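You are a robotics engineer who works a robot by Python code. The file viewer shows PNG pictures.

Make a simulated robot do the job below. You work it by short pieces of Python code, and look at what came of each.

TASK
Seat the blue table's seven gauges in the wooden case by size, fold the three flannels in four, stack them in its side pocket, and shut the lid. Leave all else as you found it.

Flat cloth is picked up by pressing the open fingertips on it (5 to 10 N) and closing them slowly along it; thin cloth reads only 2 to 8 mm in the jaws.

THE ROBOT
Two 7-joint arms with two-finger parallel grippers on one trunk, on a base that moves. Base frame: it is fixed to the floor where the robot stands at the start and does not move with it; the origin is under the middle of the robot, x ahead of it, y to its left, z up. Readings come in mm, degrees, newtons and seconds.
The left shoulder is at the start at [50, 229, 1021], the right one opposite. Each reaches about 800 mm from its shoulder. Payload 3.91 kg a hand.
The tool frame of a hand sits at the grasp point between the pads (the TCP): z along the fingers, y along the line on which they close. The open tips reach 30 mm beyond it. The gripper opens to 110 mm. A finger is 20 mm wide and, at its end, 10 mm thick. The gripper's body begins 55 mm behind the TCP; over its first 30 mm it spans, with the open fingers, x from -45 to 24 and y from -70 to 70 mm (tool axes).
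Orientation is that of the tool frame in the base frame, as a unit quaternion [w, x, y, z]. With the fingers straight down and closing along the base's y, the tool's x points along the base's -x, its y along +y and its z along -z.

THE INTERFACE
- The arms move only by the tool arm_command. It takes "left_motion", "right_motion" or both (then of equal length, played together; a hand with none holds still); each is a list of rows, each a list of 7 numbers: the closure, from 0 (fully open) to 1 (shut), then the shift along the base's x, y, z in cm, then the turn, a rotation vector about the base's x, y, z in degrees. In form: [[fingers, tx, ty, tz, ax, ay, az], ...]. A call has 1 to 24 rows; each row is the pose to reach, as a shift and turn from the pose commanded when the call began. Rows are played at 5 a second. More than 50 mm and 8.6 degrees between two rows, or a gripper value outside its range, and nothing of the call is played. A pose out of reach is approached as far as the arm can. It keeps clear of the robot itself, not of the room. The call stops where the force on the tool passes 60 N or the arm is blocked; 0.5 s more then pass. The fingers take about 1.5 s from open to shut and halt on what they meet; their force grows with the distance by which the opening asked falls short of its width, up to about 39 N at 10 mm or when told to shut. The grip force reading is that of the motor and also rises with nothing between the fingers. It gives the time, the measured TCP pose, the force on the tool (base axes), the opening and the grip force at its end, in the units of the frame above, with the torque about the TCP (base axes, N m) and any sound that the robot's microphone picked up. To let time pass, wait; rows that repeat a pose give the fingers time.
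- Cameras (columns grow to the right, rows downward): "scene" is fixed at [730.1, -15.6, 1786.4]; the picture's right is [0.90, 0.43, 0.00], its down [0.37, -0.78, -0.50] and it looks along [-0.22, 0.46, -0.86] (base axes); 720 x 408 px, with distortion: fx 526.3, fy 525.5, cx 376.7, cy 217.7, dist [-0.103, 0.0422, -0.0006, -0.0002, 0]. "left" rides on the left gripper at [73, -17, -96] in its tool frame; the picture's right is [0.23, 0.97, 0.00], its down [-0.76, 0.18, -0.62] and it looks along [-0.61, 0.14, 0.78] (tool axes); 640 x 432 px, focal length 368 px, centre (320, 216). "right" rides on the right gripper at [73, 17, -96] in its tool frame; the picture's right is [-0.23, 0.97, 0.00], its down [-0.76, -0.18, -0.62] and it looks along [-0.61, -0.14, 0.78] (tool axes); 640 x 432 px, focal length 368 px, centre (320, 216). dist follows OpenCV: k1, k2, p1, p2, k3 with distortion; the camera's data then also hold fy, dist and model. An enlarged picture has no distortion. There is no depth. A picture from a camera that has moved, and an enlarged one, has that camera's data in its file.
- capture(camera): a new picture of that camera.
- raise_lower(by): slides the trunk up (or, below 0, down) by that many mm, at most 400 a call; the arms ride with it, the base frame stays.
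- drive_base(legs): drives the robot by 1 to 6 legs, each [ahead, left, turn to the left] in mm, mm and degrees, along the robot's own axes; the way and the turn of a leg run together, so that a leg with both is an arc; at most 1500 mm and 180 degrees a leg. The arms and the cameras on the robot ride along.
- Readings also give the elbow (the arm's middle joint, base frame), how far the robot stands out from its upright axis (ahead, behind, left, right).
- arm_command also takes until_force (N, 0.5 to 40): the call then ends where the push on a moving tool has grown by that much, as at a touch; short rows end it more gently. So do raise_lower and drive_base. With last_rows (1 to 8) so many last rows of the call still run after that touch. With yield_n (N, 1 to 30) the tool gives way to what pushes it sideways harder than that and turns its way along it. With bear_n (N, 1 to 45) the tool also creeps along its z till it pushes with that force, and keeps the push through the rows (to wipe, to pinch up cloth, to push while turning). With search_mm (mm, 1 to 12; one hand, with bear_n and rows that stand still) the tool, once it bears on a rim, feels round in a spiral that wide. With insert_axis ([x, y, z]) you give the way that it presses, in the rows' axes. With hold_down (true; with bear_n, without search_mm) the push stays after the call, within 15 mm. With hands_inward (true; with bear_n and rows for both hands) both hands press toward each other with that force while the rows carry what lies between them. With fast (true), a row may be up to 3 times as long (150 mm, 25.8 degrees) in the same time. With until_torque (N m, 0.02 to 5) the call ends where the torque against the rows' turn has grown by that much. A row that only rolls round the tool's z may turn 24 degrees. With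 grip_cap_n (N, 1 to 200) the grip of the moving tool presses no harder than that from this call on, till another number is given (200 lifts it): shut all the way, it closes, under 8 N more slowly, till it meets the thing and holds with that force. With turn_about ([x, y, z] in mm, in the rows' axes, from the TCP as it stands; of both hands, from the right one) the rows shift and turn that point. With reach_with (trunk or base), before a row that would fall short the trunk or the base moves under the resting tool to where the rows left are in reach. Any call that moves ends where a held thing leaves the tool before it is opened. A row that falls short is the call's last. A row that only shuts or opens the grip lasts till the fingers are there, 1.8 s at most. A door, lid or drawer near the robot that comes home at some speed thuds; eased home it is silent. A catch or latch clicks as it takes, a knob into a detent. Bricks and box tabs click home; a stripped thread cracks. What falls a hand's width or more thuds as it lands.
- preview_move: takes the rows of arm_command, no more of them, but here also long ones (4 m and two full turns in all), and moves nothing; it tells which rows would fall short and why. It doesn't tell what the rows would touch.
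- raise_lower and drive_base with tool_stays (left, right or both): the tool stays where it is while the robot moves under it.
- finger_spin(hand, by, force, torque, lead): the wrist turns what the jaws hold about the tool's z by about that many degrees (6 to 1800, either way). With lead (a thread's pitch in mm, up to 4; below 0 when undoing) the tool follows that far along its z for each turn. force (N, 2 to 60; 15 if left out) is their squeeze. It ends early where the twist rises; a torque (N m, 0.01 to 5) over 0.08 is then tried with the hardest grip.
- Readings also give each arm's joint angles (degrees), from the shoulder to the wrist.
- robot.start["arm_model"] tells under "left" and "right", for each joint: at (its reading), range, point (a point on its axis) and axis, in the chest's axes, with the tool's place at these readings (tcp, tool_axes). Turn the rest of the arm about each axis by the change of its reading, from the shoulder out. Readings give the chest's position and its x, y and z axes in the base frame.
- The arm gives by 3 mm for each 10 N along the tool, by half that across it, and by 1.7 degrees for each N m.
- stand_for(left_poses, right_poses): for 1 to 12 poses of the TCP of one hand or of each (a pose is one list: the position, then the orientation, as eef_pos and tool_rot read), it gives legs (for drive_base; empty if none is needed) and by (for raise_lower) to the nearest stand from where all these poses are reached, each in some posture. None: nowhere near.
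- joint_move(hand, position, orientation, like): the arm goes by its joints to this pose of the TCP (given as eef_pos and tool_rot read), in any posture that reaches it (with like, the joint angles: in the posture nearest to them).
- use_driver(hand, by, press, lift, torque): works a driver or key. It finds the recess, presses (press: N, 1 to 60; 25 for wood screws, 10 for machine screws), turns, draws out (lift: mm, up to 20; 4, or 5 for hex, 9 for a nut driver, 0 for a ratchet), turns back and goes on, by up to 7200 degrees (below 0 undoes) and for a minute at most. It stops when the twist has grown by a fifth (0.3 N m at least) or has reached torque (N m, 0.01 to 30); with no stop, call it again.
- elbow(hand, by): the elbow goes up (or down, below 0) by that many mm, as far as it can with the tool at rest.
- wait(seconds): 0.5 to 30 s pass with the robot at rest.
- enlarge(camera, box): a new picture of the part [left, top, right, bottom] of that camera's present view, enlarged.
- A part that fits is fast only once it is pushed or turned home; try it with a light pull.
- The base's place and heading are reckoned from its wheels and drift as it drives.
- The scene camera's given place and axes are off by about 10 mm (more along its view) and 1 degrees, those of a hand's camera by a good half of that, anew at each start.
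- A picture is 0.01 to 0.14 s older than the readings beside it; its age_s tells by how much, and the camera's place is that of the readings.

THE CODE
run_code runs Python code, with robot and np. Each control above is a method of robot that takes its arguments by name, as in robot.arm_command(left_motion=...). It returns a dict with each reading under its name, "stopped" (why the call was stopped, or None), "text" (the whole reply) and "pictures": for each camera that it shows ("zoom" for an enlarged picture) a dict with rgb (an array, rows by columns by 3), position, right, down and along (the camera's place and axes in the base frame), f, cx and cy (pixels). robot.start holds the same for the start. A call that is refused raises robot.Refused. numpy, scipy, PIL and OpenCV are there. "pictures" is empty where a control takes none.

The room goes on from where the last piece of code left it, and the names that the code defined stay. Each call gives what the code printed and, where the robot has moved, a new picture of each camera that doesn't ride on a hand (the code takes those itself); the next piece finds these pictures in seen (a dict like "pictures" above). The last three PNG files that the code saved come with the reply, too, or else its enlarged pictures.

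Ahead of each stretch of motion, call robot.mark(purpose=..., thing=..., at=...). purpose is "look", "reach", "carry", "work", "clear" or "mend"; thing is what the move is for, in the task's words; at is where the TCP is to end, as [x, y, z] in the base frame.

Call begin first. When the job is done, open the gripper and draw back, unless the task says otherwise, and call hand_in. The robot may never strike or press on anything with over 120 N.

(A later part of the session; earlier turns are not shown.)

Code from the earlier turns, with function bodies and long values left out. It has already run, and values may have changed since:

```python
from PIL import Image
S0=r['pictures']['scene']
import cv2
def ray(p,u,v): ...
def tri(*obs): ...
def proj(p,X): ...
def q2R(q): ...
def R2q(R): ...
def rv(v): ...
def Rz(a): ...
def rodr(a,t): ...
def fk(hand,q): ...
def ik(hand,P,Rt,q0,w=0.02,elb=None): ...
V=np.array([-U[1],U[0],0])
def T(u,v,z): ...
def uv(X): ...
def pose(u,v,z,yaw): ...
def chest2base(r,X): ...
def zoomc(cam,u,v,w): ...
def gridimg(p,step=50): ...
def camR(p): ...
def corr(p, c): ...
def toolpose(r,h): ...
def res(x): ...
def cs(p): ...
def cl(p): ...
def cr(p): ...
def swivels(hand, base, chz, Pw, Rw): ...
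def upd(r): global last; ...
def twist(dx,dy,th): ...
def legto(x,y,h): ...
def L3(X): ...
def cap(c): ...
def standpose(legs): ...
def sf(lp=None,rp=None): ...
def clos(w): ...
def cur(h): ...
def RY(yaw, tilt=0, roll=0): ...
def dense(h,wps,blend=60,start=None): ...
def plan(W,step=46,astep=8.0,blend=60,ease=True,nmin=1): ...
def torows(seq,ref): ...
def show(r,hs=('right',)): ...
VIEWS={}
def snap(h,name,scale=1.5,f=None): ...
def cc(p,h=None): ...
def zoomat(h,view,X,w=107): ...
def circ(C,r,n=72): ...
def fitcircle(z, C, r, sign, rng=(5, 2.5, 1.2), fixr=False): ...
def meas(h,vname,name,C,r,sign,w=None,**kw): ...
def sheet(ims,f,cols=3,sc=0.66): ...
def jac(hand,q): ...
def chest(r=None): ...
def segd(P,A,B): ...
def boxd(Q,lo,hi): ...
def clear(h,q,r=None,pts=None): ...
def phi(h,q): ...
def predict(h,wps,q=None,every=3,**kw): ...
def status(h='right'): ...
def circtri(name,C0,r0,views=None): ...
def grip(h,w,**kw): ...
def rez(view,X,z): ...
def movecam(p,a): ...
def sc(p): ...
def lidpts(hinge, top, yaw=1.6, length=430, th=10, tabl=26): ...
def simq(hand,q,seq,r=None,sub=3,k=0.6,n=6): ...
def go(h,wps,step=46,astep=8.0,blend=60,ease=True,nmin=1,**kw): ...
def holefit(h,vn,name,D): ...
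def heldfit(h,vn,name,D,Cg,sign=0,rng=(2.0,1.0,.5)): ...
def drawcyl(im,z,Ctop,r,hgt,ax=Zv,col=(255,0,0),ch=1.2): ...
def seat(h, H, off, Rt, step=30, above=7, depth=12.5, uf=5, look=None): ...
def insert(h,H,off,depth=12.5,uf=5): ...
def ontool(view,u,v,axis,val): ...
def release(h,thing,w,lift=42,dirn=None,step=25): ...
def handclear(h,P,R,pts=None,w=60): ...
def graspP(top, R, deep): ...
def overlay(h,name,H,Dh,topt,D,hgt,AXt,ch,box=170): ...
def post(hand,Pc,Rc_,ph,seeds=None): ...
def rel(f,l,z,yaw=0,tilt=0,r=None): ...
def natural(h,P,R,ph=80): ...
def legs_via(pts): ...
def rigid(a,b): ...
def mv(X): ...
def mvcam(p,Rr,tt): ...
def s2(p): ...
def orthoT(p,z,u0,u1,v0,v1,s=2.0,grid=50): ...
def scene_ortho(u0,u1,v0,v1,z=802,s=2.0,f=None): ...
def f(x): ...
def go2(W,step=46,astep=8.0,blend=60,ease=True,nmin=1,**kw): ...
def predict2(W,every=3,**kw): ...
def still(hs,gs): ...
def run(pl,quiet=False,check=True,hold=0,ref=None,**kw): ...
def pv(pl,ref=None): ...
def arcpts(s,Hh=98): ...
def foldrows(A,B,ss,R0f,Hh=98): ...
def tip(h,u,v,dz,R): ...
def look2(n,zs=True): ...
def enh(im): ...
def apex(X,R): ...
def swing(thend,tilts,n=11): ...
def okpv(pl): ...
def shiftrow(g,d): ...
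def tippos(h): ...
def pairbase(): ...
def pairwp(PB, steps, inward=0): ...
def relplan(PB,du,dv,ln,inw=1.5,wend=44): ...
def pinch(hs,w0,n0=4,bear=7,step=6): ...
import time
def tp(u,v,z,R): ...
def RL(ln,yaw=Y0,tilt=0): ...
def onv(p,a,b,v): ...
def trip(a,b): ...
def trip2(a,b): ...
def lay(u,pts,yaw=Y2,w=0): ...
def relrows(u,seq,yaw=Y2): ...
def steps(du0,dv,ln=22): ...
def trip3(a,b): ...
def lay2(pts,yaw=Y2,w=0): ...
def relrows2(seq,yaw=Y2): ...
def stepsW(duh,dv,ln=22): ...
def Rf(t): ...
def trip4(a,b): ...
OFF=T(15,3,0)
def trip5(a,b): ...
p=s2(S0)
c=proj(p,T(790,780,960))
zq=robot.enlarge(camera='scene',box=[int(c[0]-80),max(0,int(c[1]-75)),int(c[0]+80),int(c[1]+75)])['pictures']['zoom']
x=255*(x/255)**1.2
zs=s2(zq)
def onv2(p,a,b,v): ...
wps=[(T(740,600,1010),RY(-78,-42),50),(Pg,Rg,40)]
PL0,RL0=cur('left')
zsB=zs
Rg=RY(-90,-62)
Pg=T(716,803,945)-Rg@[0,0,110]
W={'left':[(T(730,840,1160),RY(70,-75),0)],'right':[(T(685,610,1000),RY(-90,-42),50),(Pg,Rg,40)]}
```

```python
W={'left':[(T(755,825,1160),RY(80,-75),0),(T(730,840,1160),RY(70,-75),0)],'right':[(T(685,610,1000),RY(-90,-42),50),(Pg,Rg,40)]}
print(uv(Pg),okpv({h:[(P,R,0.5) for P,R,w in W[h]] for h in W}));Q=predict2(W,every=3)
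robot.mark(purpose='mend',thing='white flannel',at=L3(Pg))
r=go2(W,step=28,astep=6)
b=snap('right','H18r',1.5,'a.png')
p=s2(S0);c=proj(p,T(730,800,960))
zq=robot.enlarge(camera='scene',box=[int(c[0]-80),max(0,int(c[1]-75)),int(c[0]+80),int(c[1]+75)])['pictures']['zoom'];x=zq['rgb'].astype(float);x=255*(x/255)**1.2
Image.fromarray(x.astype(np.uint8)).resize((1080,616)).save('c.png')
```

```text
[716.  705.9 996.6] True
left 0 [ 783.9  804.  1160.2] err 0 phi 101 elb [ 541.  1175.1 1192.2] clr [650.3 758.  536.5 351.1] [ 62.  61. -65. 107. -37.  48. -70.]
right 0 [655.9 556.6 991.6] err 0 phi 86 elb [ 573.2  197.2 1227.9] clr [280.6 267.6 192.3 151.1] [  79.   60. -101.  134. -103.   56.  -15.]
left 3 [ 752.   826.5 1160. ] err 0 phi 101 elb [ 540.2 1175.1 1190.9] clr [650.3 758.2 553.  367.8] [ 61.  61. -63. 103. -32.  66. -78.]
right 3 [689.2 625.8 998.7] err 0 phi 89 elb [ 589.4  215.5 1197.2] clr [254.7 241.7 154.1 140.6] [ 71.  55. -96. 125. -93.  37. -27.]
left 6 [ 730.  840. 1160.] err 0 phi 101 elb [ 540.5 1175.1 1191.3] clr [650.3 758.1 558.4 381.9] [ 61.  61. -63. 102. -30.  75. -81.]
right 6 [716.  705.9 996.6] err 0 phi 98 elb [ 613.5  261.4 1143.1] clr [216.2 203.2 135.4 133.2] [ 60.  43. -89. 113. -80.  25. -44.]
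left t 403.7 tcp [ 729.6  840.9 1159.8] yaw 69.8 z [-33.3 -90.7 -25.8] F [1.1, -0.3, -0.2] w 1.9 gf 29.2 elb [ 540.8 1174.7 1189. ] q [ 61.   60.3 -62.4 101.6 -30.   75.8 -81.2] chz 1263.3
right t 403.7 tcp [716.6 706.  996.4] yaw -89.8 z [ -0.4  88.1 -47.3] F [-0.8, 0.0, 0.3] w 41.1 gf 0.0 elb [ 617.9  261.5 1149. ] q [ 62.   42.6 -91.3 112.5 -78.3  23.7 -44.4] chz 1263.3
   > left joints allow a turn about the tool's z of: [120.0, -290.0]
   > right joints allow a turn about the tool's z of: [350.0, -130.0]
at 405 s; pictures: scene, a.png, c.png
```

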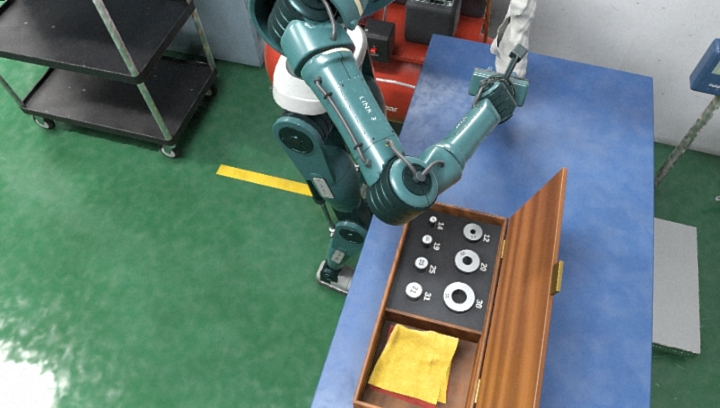

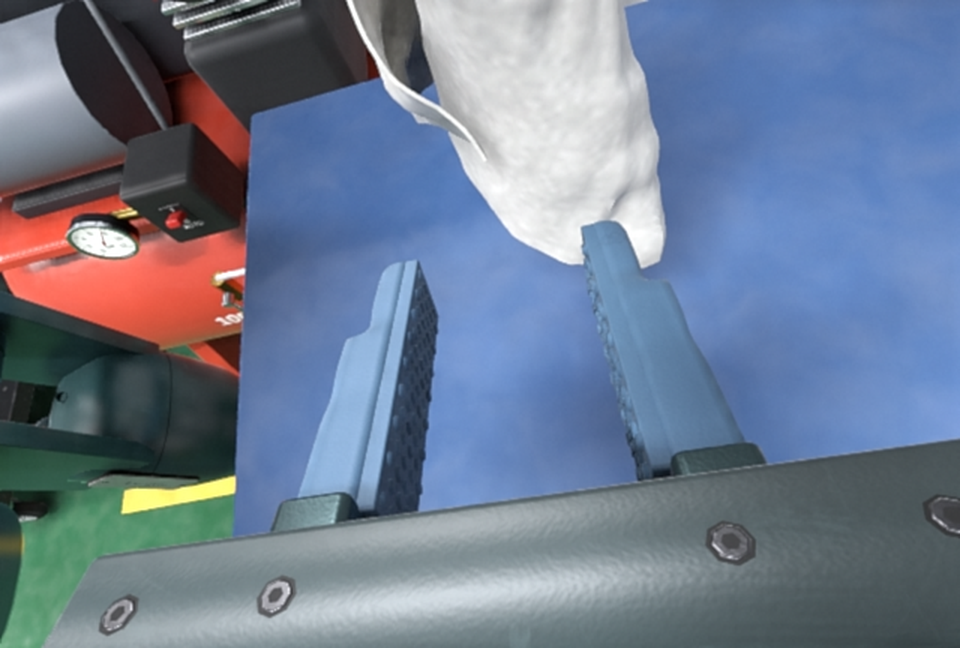

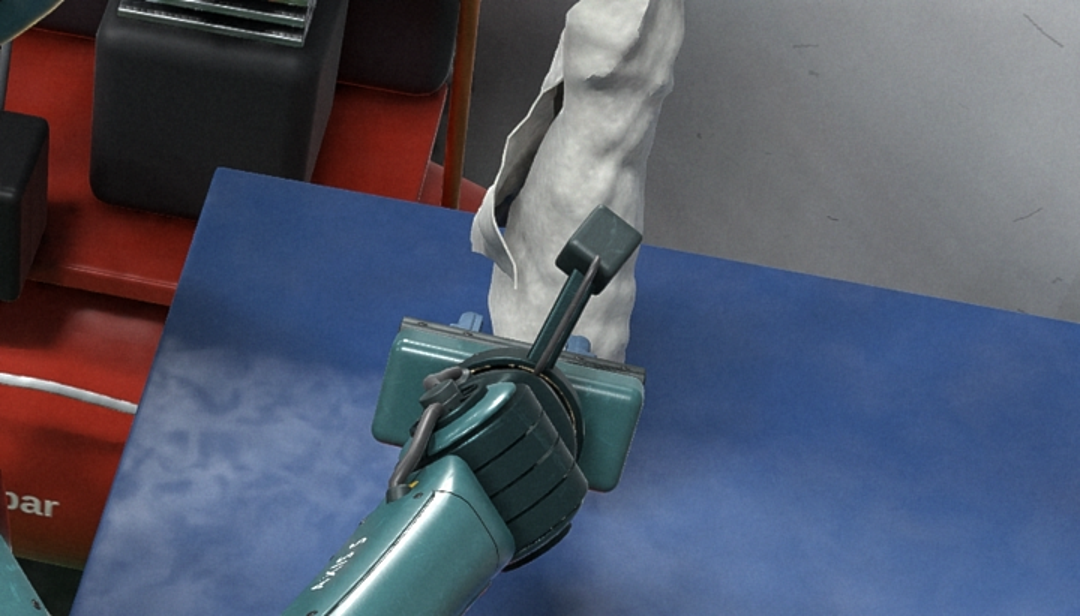

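```python
zs=s2(zq);g=cc(VIEWS['H18r']);PL1,RL1=cur('left');M_=RL1@RL0.T
def rays3(p0,p1,p2):
    rs=[]
    if p0: o,d=ray(zsB,p0[0]/2,p0[1]/2);o=o-OFF;rs.append((M_@(o-PL0)+PL1,M_@d))
    if p1: o,d=ray(zs,p1[0]/1.5,p1[1]/1.5);rs.append((o-OFF,d))
    if p2: rs.append(ray(g,p2[0]/1.5,p2[1]/1.5))
    A_=np.zeros((3,3));b_=np.zeros(3)
    for o,d in rs: M=np.eye(3)-np.outer(d,d);A_+=M;b_+=M@o
    X=np.linalg.solve(A_,b_);return uv(X),[round(float(np.linalg.norm(np.cross(X-o,d))),1) for o,d in rs]
print('B',rays3((748,481),(515,287),(485,160)),rays3((748,481),None,(485,160)),rays3(None,(515,287),(485,160)))
print('hem kink',rays3((622,443),(471,250),(415,120)))
z3=robot.enlarge(camera='right',box=[200,0,400,135])['pictures']['zoom'];x=z3['rgb'].astype(float);x=255*(x/255)**2
Image.fromarray(x.astype(np.uint8)).resize((1280,864)).save('b.png')
p=s2(S0);c=proj(p,T(735,805,960))
z2=robot.enlarge(camera='scene',box=[int(c[0]-40),max(0,int(c[1]-35)),int(c[0]+40),int(c[1]+25)])['pictures']['zoom'];x=z2['rgb'].astype(float);x=255*(x/255)**1.6
Image.fromarray(x.astype(np.uint8)).resize((1440,822)).save('c.png')
```

```text
B (array([708.6, 792.5, 956.5]), [2.2, 4.1, 3.5]) (array([711.6, 796.1, 951.5]), [1.3, 1.3]) (array([707.4, 807.9, 942.4]), [3.2, 3.2])
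hem kink (array([678.8, 847.8, 927.9]), [1.3, 1.4, 1.4])
at 405 s; pictures: b.png, c.png
```

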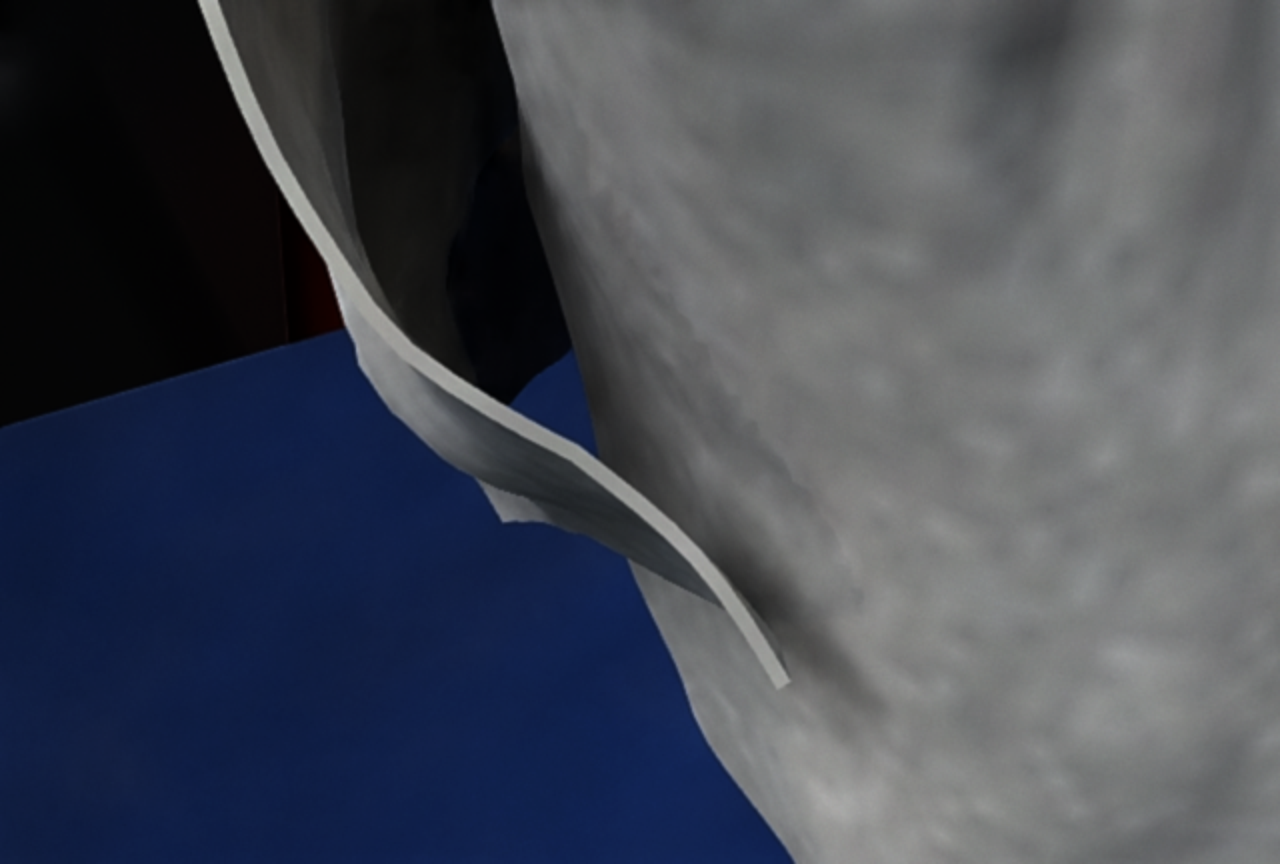

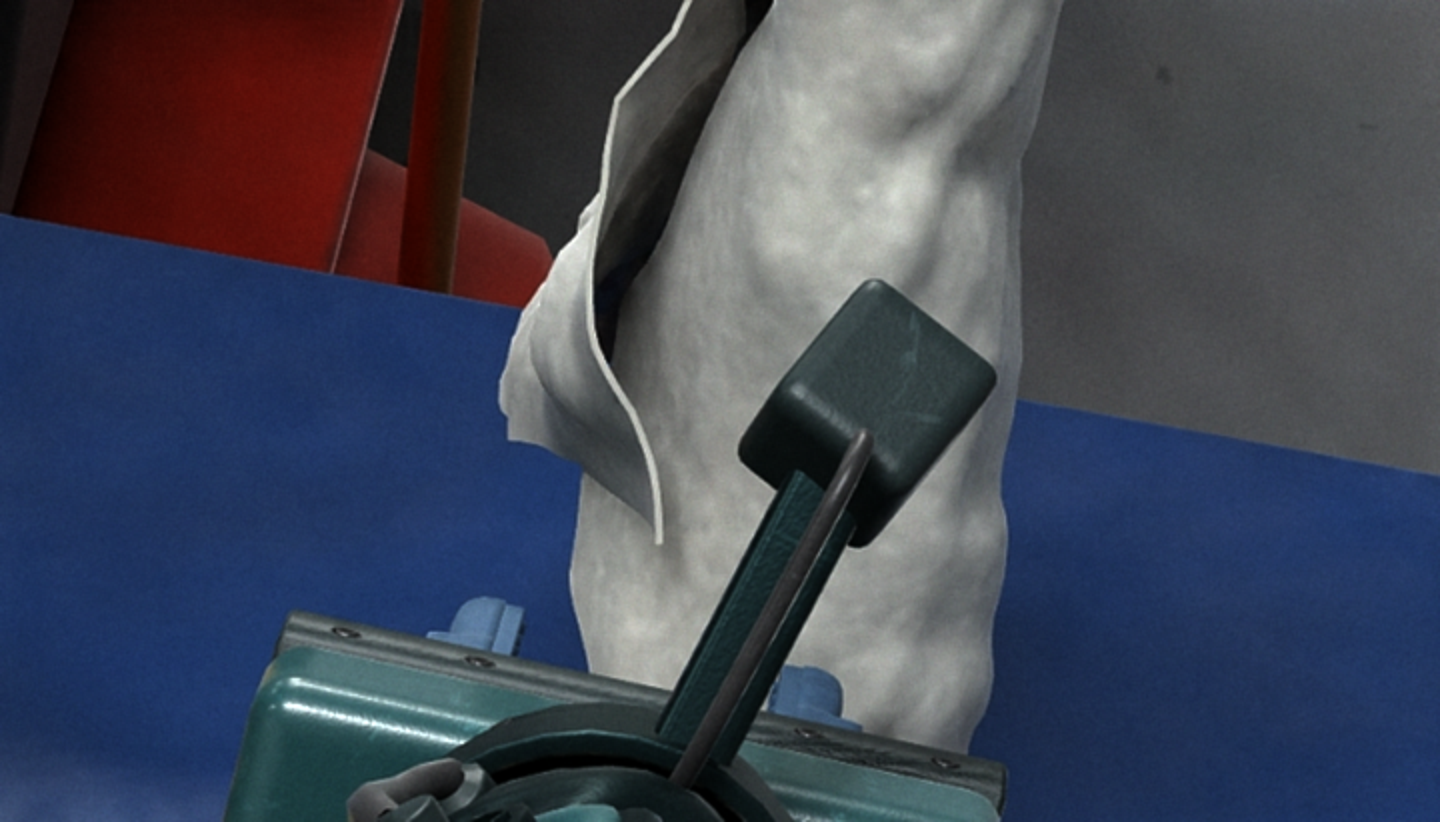

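```python
Rg=RY(-84,-62);dG=Rg@[0,0,1]
tG=T(688,815,968)
Pg=tG-dG*30
robot.mark(purpose='mend',thing='white flannel',at=L3(Pg))
r=go('right',[(Pg-dG*32,Rg,32)],step=20)
b=snap('right','H19r',1.5,'a.png')
z3=robot.enlarge(camera='right',box=[230,30,460,185])['pictures']['zoom'];x=z3['rgb'].astype(float);x=255*(x/255)**1.6
Image.fromarray(x.astype(np.uint8)).resize((1280,864)).save('b.png')
```

```text
right t 406.1 tcp [692.7 760.8 997.7] yaw -84.1 z [ -9.1  87.9 -46.7] F [-0.6, -0.1, 0.7] w 33.2 gf 0.1 elb [ 647.8  305.3 1145. ] q [ 64.4  33.  -94.7 110.  -81.5  23.  -40.2] chz 1263.9
   > right joints allow a turn about the tool's z of: [350.0, -130.0]
at 407 s; pictures: scene, a.png, b.png
```

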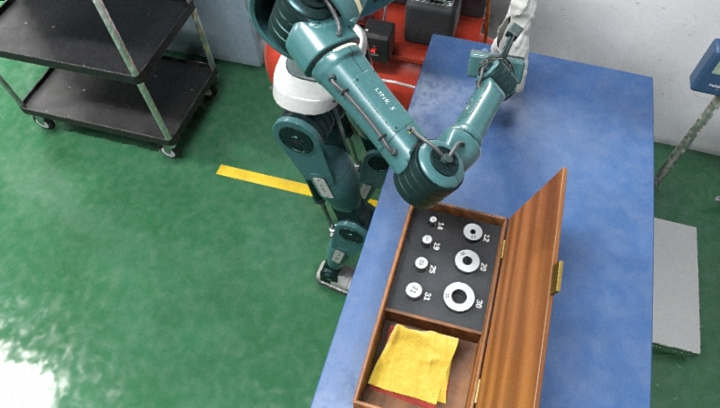

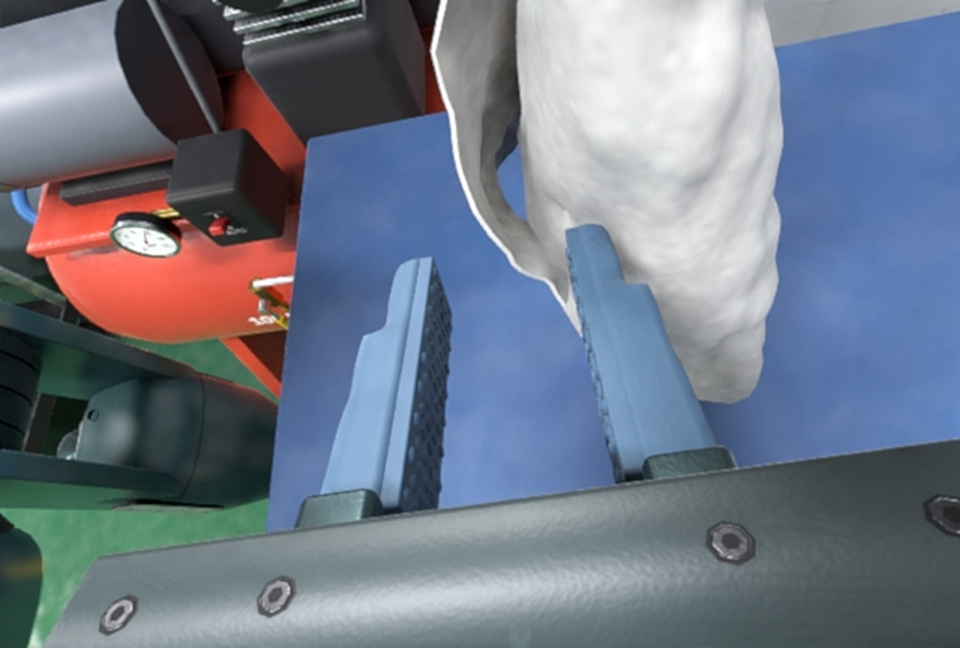

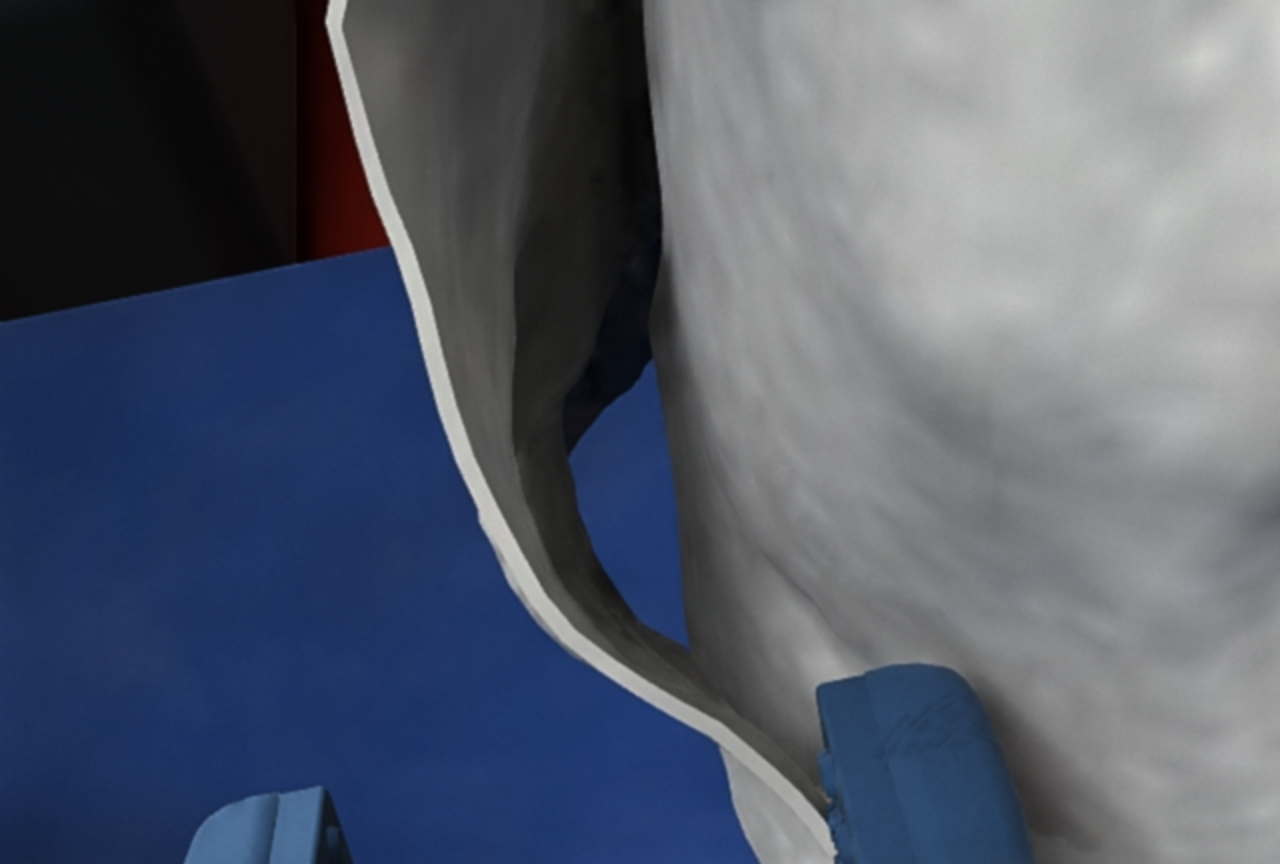

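```python
def crop(p,x0,y0,x1,y1,s=7,gam=1.8):
    im=cv2.resize(p['rgb'][y0:y1,x0:x1].astype(np.uint8),None,fx=s,fy=s,interpolation=cv2.INTER_CUBIC);im=(255*(im/255.)**gam).astype(np.uint8).copy()
    for x in range(int(np.ceil(x0/10)*10),x1,10): cv2.line(im,((x-x0)*s,0),((x-x0)*s,8),(0,255,0),1);cv2.putText(im,str(x),((x-x0)*s-10,20),0,0.35,(0,255,0),1)
    for y in range(int(np.ceil(y0/10)*10),y1,10): cv2.line(im,(0,(y-y0)*s),(8,(y-y0)*s),(0,255,0),1);cv2.putText(im,str(y),(10,(y-y0)*s+4),0,0.35,(0,255,0),1)
    return im
Image.fromarray(np.hstack([crop(VIEWS['H18r'],230,10,335,120),crop(VIEWS['H19r'],295,120,400,230)])).save('a.png')
```

```text
at 407 s; pictures: a.png
```

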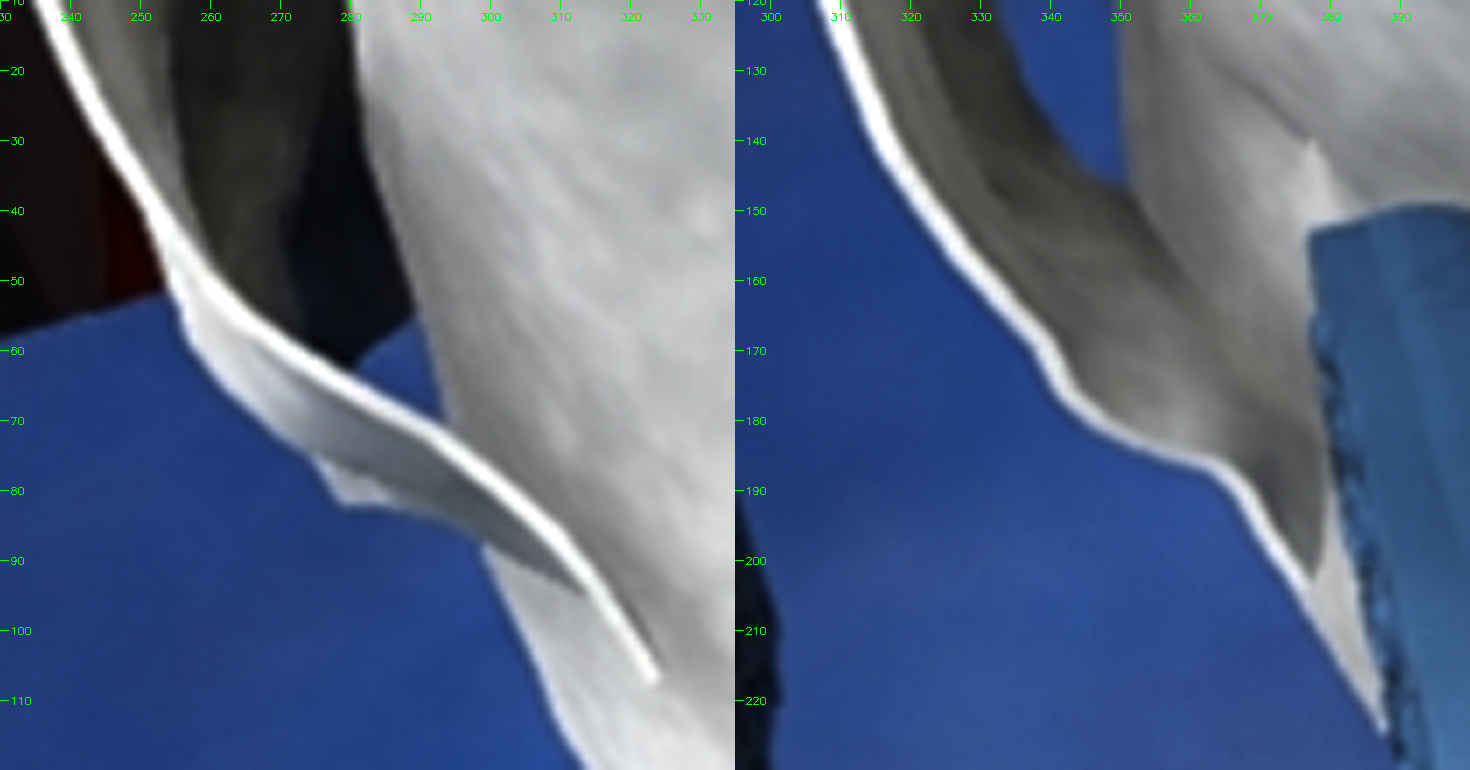

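```python
b=snap('right','H20r',1.5,'b.png')
Image.fromarray(np.hstack([crop(VIEWS['H19r'],295,120,400,230),crop(VIEWS['H20r'],295,120,400,230)])).save('a.png')
p=s2(S0);c=proj(p,T(725,805,975))
z2=robot.enlarge(camera='scene',box=[int(c[0]-40),max(0,int(c[1]-30)),int(c[0]+40),int(c[1]+20)])['pictures']['zoom'];x=z2['rgb'].astype(float);x=255*(x/255)**1.2
Image.fromarray(x.astype(np.uint8)).resize((1080,616)).save('c.png')
```

```text
at 407 s; pictures: b.png, a.png, c.png
```

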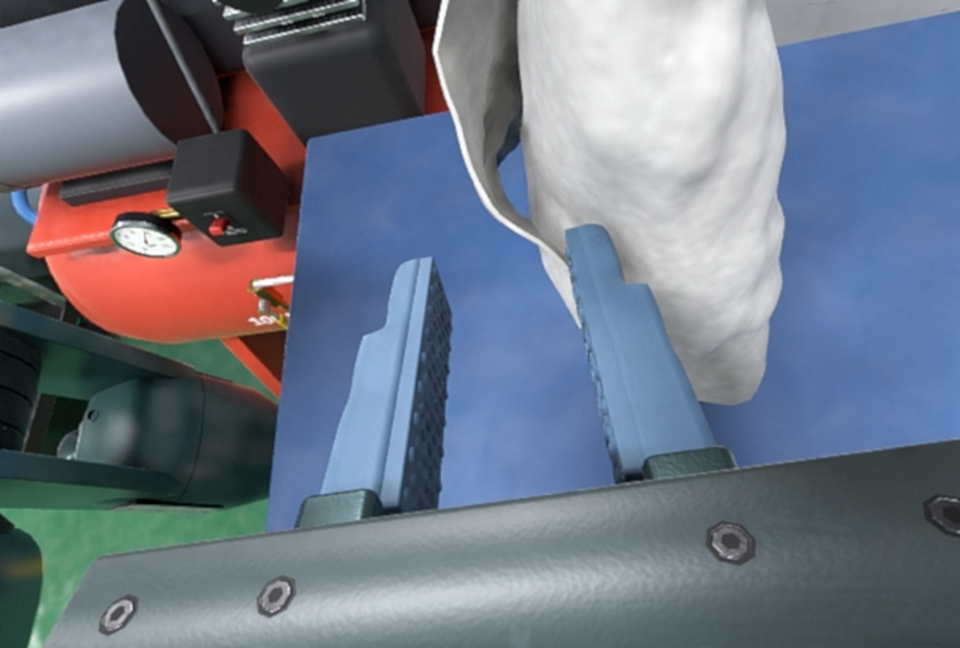

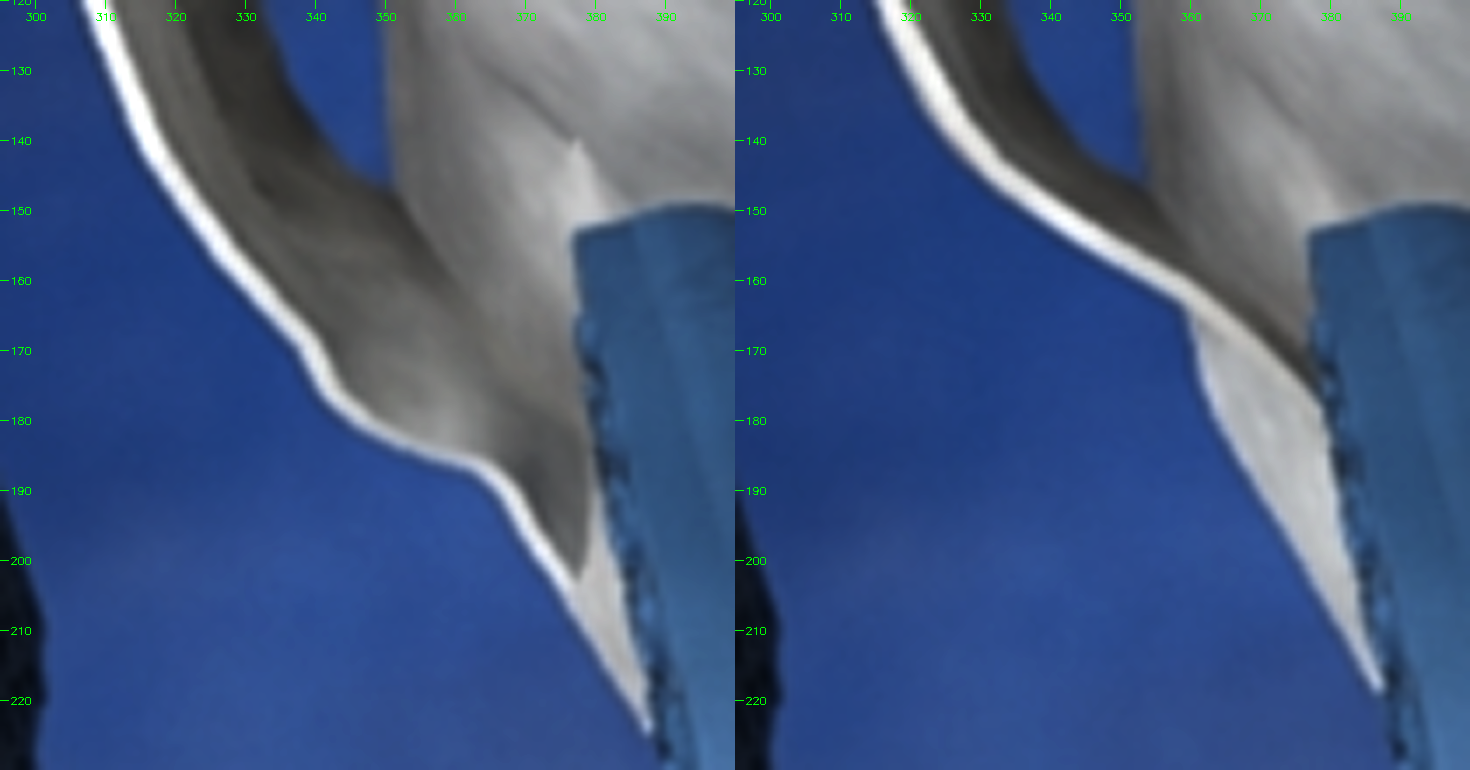

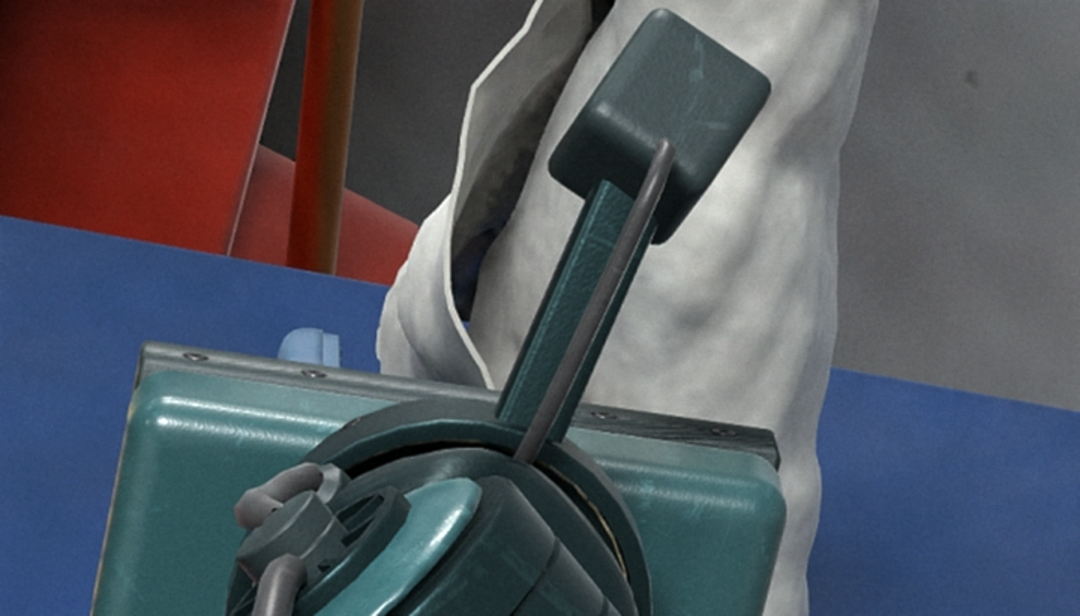

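```python
g1=cc(VIEWS['H18r']);g2=cc(VIEWS['H20r'])
for nm,a_,b_ in(('k1',(263,55),(332,144)),('k2',(292,72),(361,163))):
    X,e=tri((g1,*a_),(g2,*b_));P,R=cur('right');print(nm,uv(X),e,'tool',((X-P)@R).round(1))
print('B tool',((T(711,796,952)-P)@R).round(1))
print(uv(R@[100,0,0]),uv(R@[0,100,0]))
```

```text
k1 [690.8 800.5 991.4] [1.0, 1.0] tool [13.   2.2 38.1]
k2 [701.  796.9 980.8] [1.2, 1.2] tool [ 1.5 12.  38.9]
B tool [-24.9  21.8  50.7]
[-4.8 46.5 88.4] [99.5 10.2 -0. ]
at 407 s; pictures: none, as the robot has not moved
```

```python
P,R=cur('right');g_=clos(33)
seq=[(P+R@[0,4,2],R,g_),(P+R@[0,5.5,10],R,g_),(P+R@[-1,4,19],R,g_),(P+R@[-2,1,27],R,g_)]
robot.mark(purpose='mend',thing='white flannel',at=L3(seq[-1][0]))
r=run({'right':seq})
b=snap('right','H21r',1.5,'a.png')
z3=robot.enlarge(camera='right',box=[230,90,460,245])['pictures']['zoom'];x=z3['rgb'].astype(float);x=255*(x/255)**1.4
Image.fromarray(x.astype(np.uint8)).resize((1280,864)).save('b.png')
```

```text
right t 407.8 tcp [691.8 783.6 983.2] yaw -84.1 z [ -9.2  87.9 -46.8] F [-0.5, -0.3, 0.5] w 33.2 gf 0.1 elb [ 654.4  327.2 1136.2] q [ 63.6  28.4 -96.1 106.3 -84.2  21.2 -38.1] chz 1263.9
   > right joints allow a turn about the tool's z of: [350.0, -130.0]
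at 409 s; pictures: scene, a.png, b.png
```

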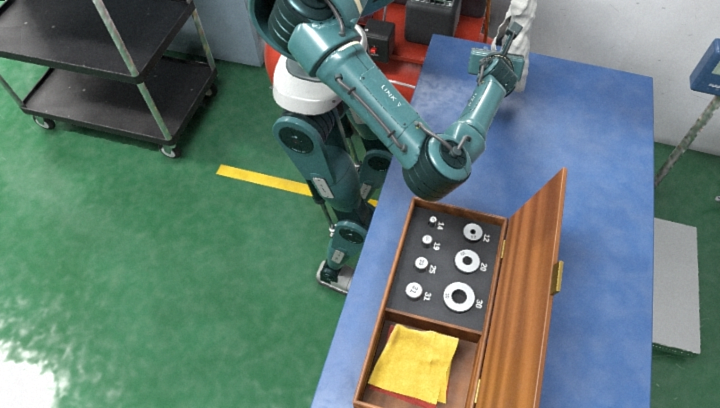

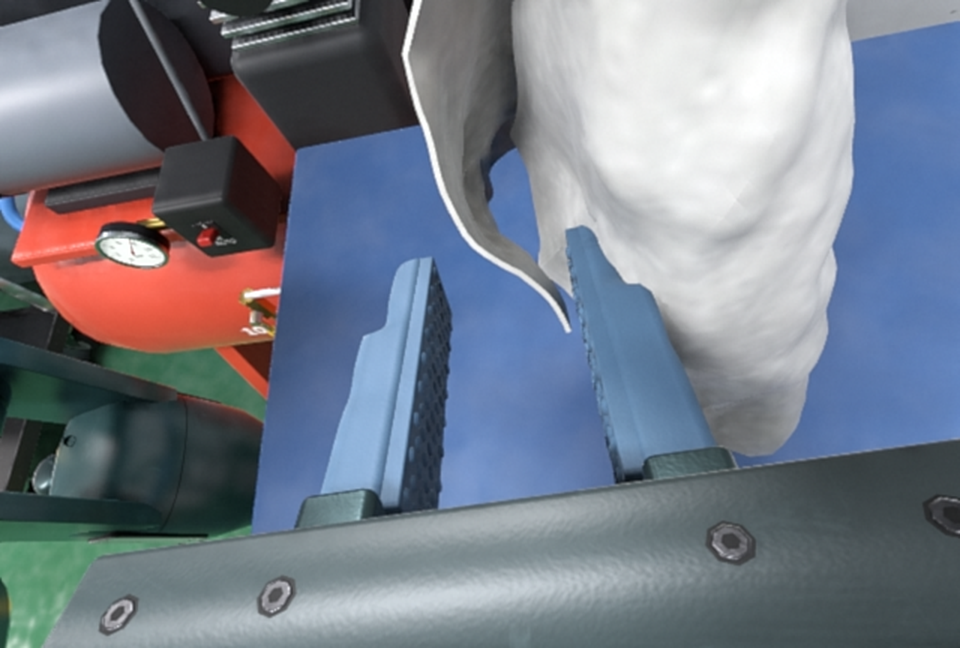

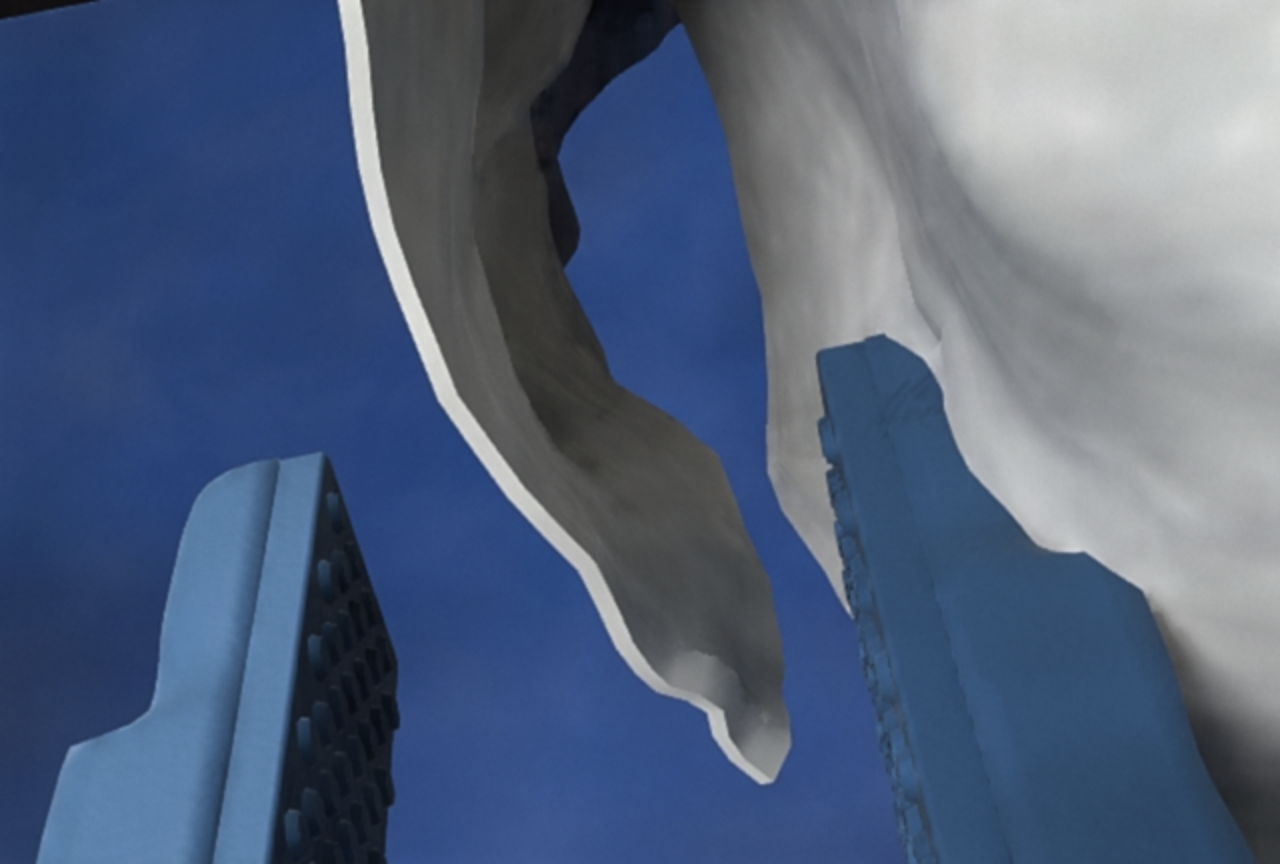

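```python
g=cc(VIEWS['H21r']);P,R=cur('right')
def ontoolx(px,x):
    o_,d=ray(g,px[0]/1.5,px[1]/1.5);o_=(o_-P)@R;d=d@R;return (o_+d*(x-o_[0])/d[0]).round(1)
for nm,px,x in(('k1',(470,240),15),('k2',(520,272),3.5),('tip',(568,330),-15),('upperkink',(405,55),45)): print(nm,ontoolx(px,x),ontoolx(px,x+6))
X,e=tri((g1,235,2),(g2,290,33));print(uv(X),e,((X-P)@R).round(1))
```

```text
k1 [15.  -5.6 25.1] [21.  -3.8 14.1]
k2 [ 3.5  4.4 24.4] [ 9.5  5.1 15.2]
tip [-15.   13.4  20.9] [-9.  13.4 13.7]
upperkink [ 45.  -20.5  96.9] [ 51.  -14.5  63.8]
[644.  963.7 911.4] [0.4, 0.4] [ 22.7 -28.9 196.2]
at 409 s; pictures: none, as the robot has not moved
```

```python
P,R=cur('right')
seq=[(P+R@[-2,-2,2],R,clos(26)),(P+R@[-4,-3,5],R,clos(19)),(P+R@[-6,-2,8],R,clos(13)),(P+R@[-6,-1,9],R,clos(7)),(P+R@[-6,-1,9],R,1.0),(P+R@[-6,-1,9],R,1.0),(P+R@[-6,-1,9],R,1.0)]
r=run({'right':seq})
b=snap('right','H22r',1.5,'a.png')
z3=robot.enlarge(camera='right',box=[230,90,460,245])['pictures']['zoom'];x=z3['rgb'].astype(float);x=255*(x/255)**1.4
Image.fromarray(x.astype(np.uint8)).resize((1280,864)).save('b.png')
```

```text
right t 410.7 tcp [689.8 788.8 973.2] yaw -84.0 z [ -9.3  87.9 -46.7] F [-0.7, 0.1, 0.5] w 1.9 gf 39.4 elb [ 654.5  333.6 1130. ] q [ 62.5  27.3 -96.6 104.9 -84.8  20.6 -38.5] chz 1263.9
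   > left_mean force: [0.88, -0.29, -0.23]
   > right_mean force: [-0.66, 0.03, 0.49]
   > right joints allow a turn about the tool's z of: [350.0, -130.0]
at 411 s; pictures: scene, a.png, b.png
```

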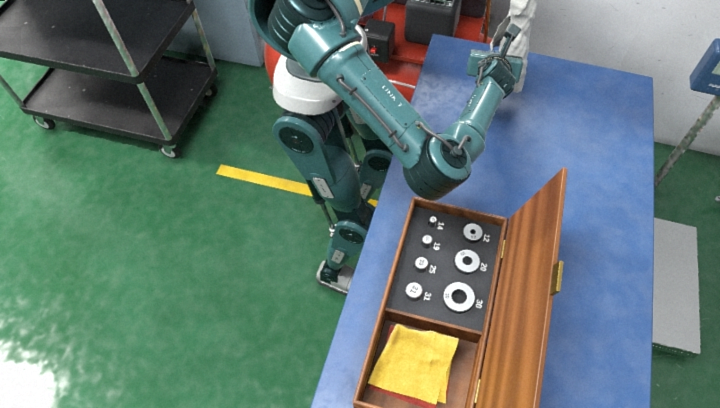

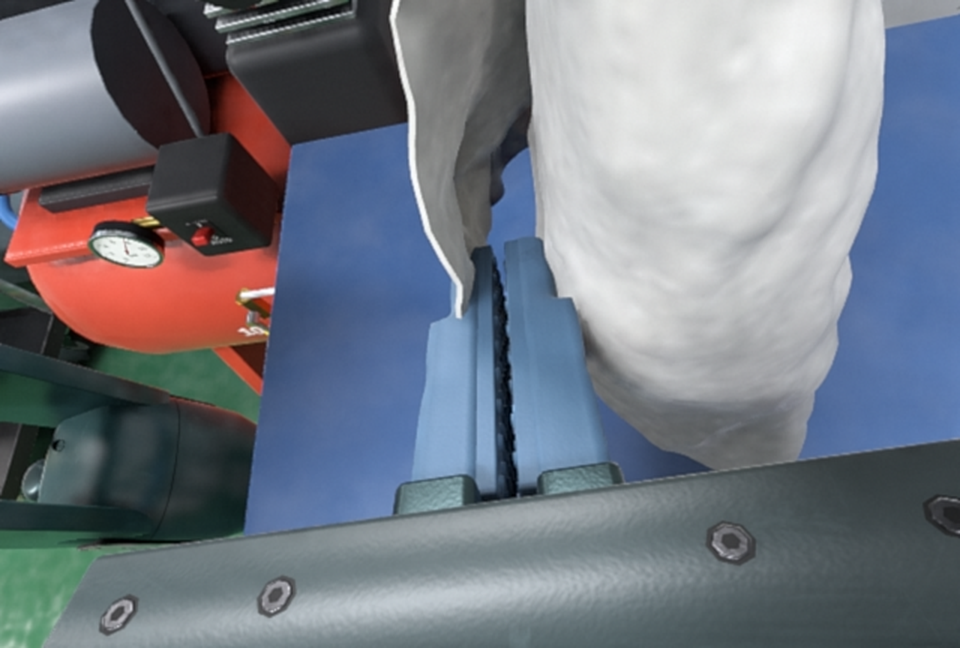

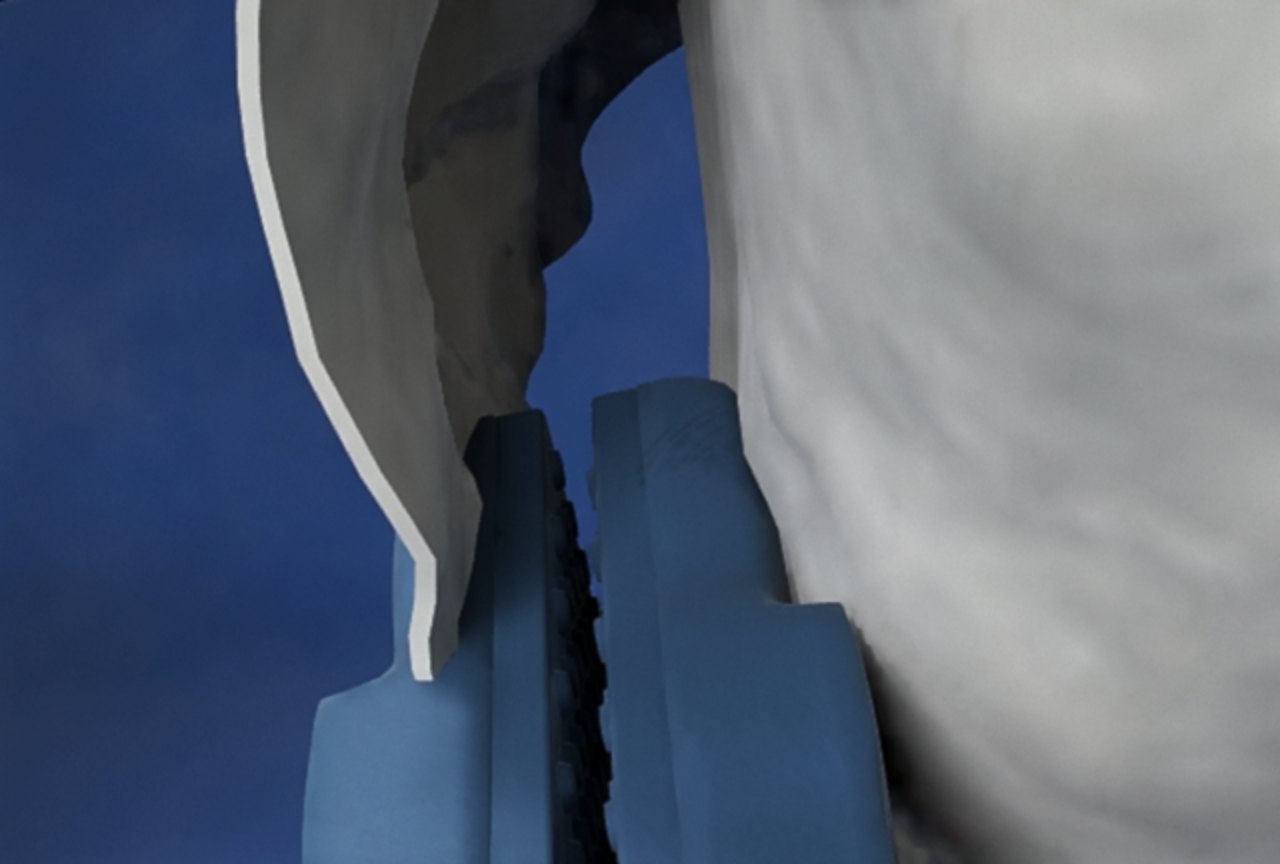

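```python
g=cc(VIEWS['H22r']);P,R=cur('right')
print([ontoolx((458,316),x) for x in (10,15,20,30)])
seq=[(P+R@[-1,-2,0],R,clos(12)),(P+R@[-1,-6,0],R,clos(24)),(P+R@[-1,-9,0],R,clos(34)),(P+R@[-1,-9,0],R,clos(34))]
r=run({'right':seq})
time.sleep(0.3)
b=snap('right','H23r',1.5,'a.png')
z3=robot.enlarge(camera='right',box=[230,90,460,245])['pictures']['zoom'];x=z3['rgb'].astype(float);x=255*(x/255)**1.4
Image.fromarray(x.astype(np.uint8)).resize((1280,864)).save('b.png')
p=s2(S0);c=proj(p,T(725,805,975))
z2=robot.enlarge(camera='scene',box=[int(c[0]-40),max(0,int(c[1]-30)),int(c[0]+40),int(c[1]+20)])['pictures']['zoom'];x=z2['rgb'].astype(float);x=255*(x/255)**1.2
Image.fromarray(x.astype(np.uint8)).resize((1080,616)).save('c.png')
```

```text
[array([10. , -9. ,  2.4]), array([15. , -7.4, -4.4]), array([ 20. ,  -5.8, -11.2]), array([ 30. ,  -2.5, -24.8])]
right t 411.7 tcp [681.  786.4 972.8] yaw -84.1 z [ -9.2  87.9 -46.8] F [-0.5, -0.3, 0.6] w 33.7 gf 0.1 elb [ 654.1  330.4 1132.1] q [ 62.8  27.9 -97.9 106.7 -87.9  19.3 -35.3] chz 1263.9
   > right joints allow a turn about the tool's z of: [350.0, -130.0]
at 412 s; pictures: scene, a.png, b.png, c.png
```

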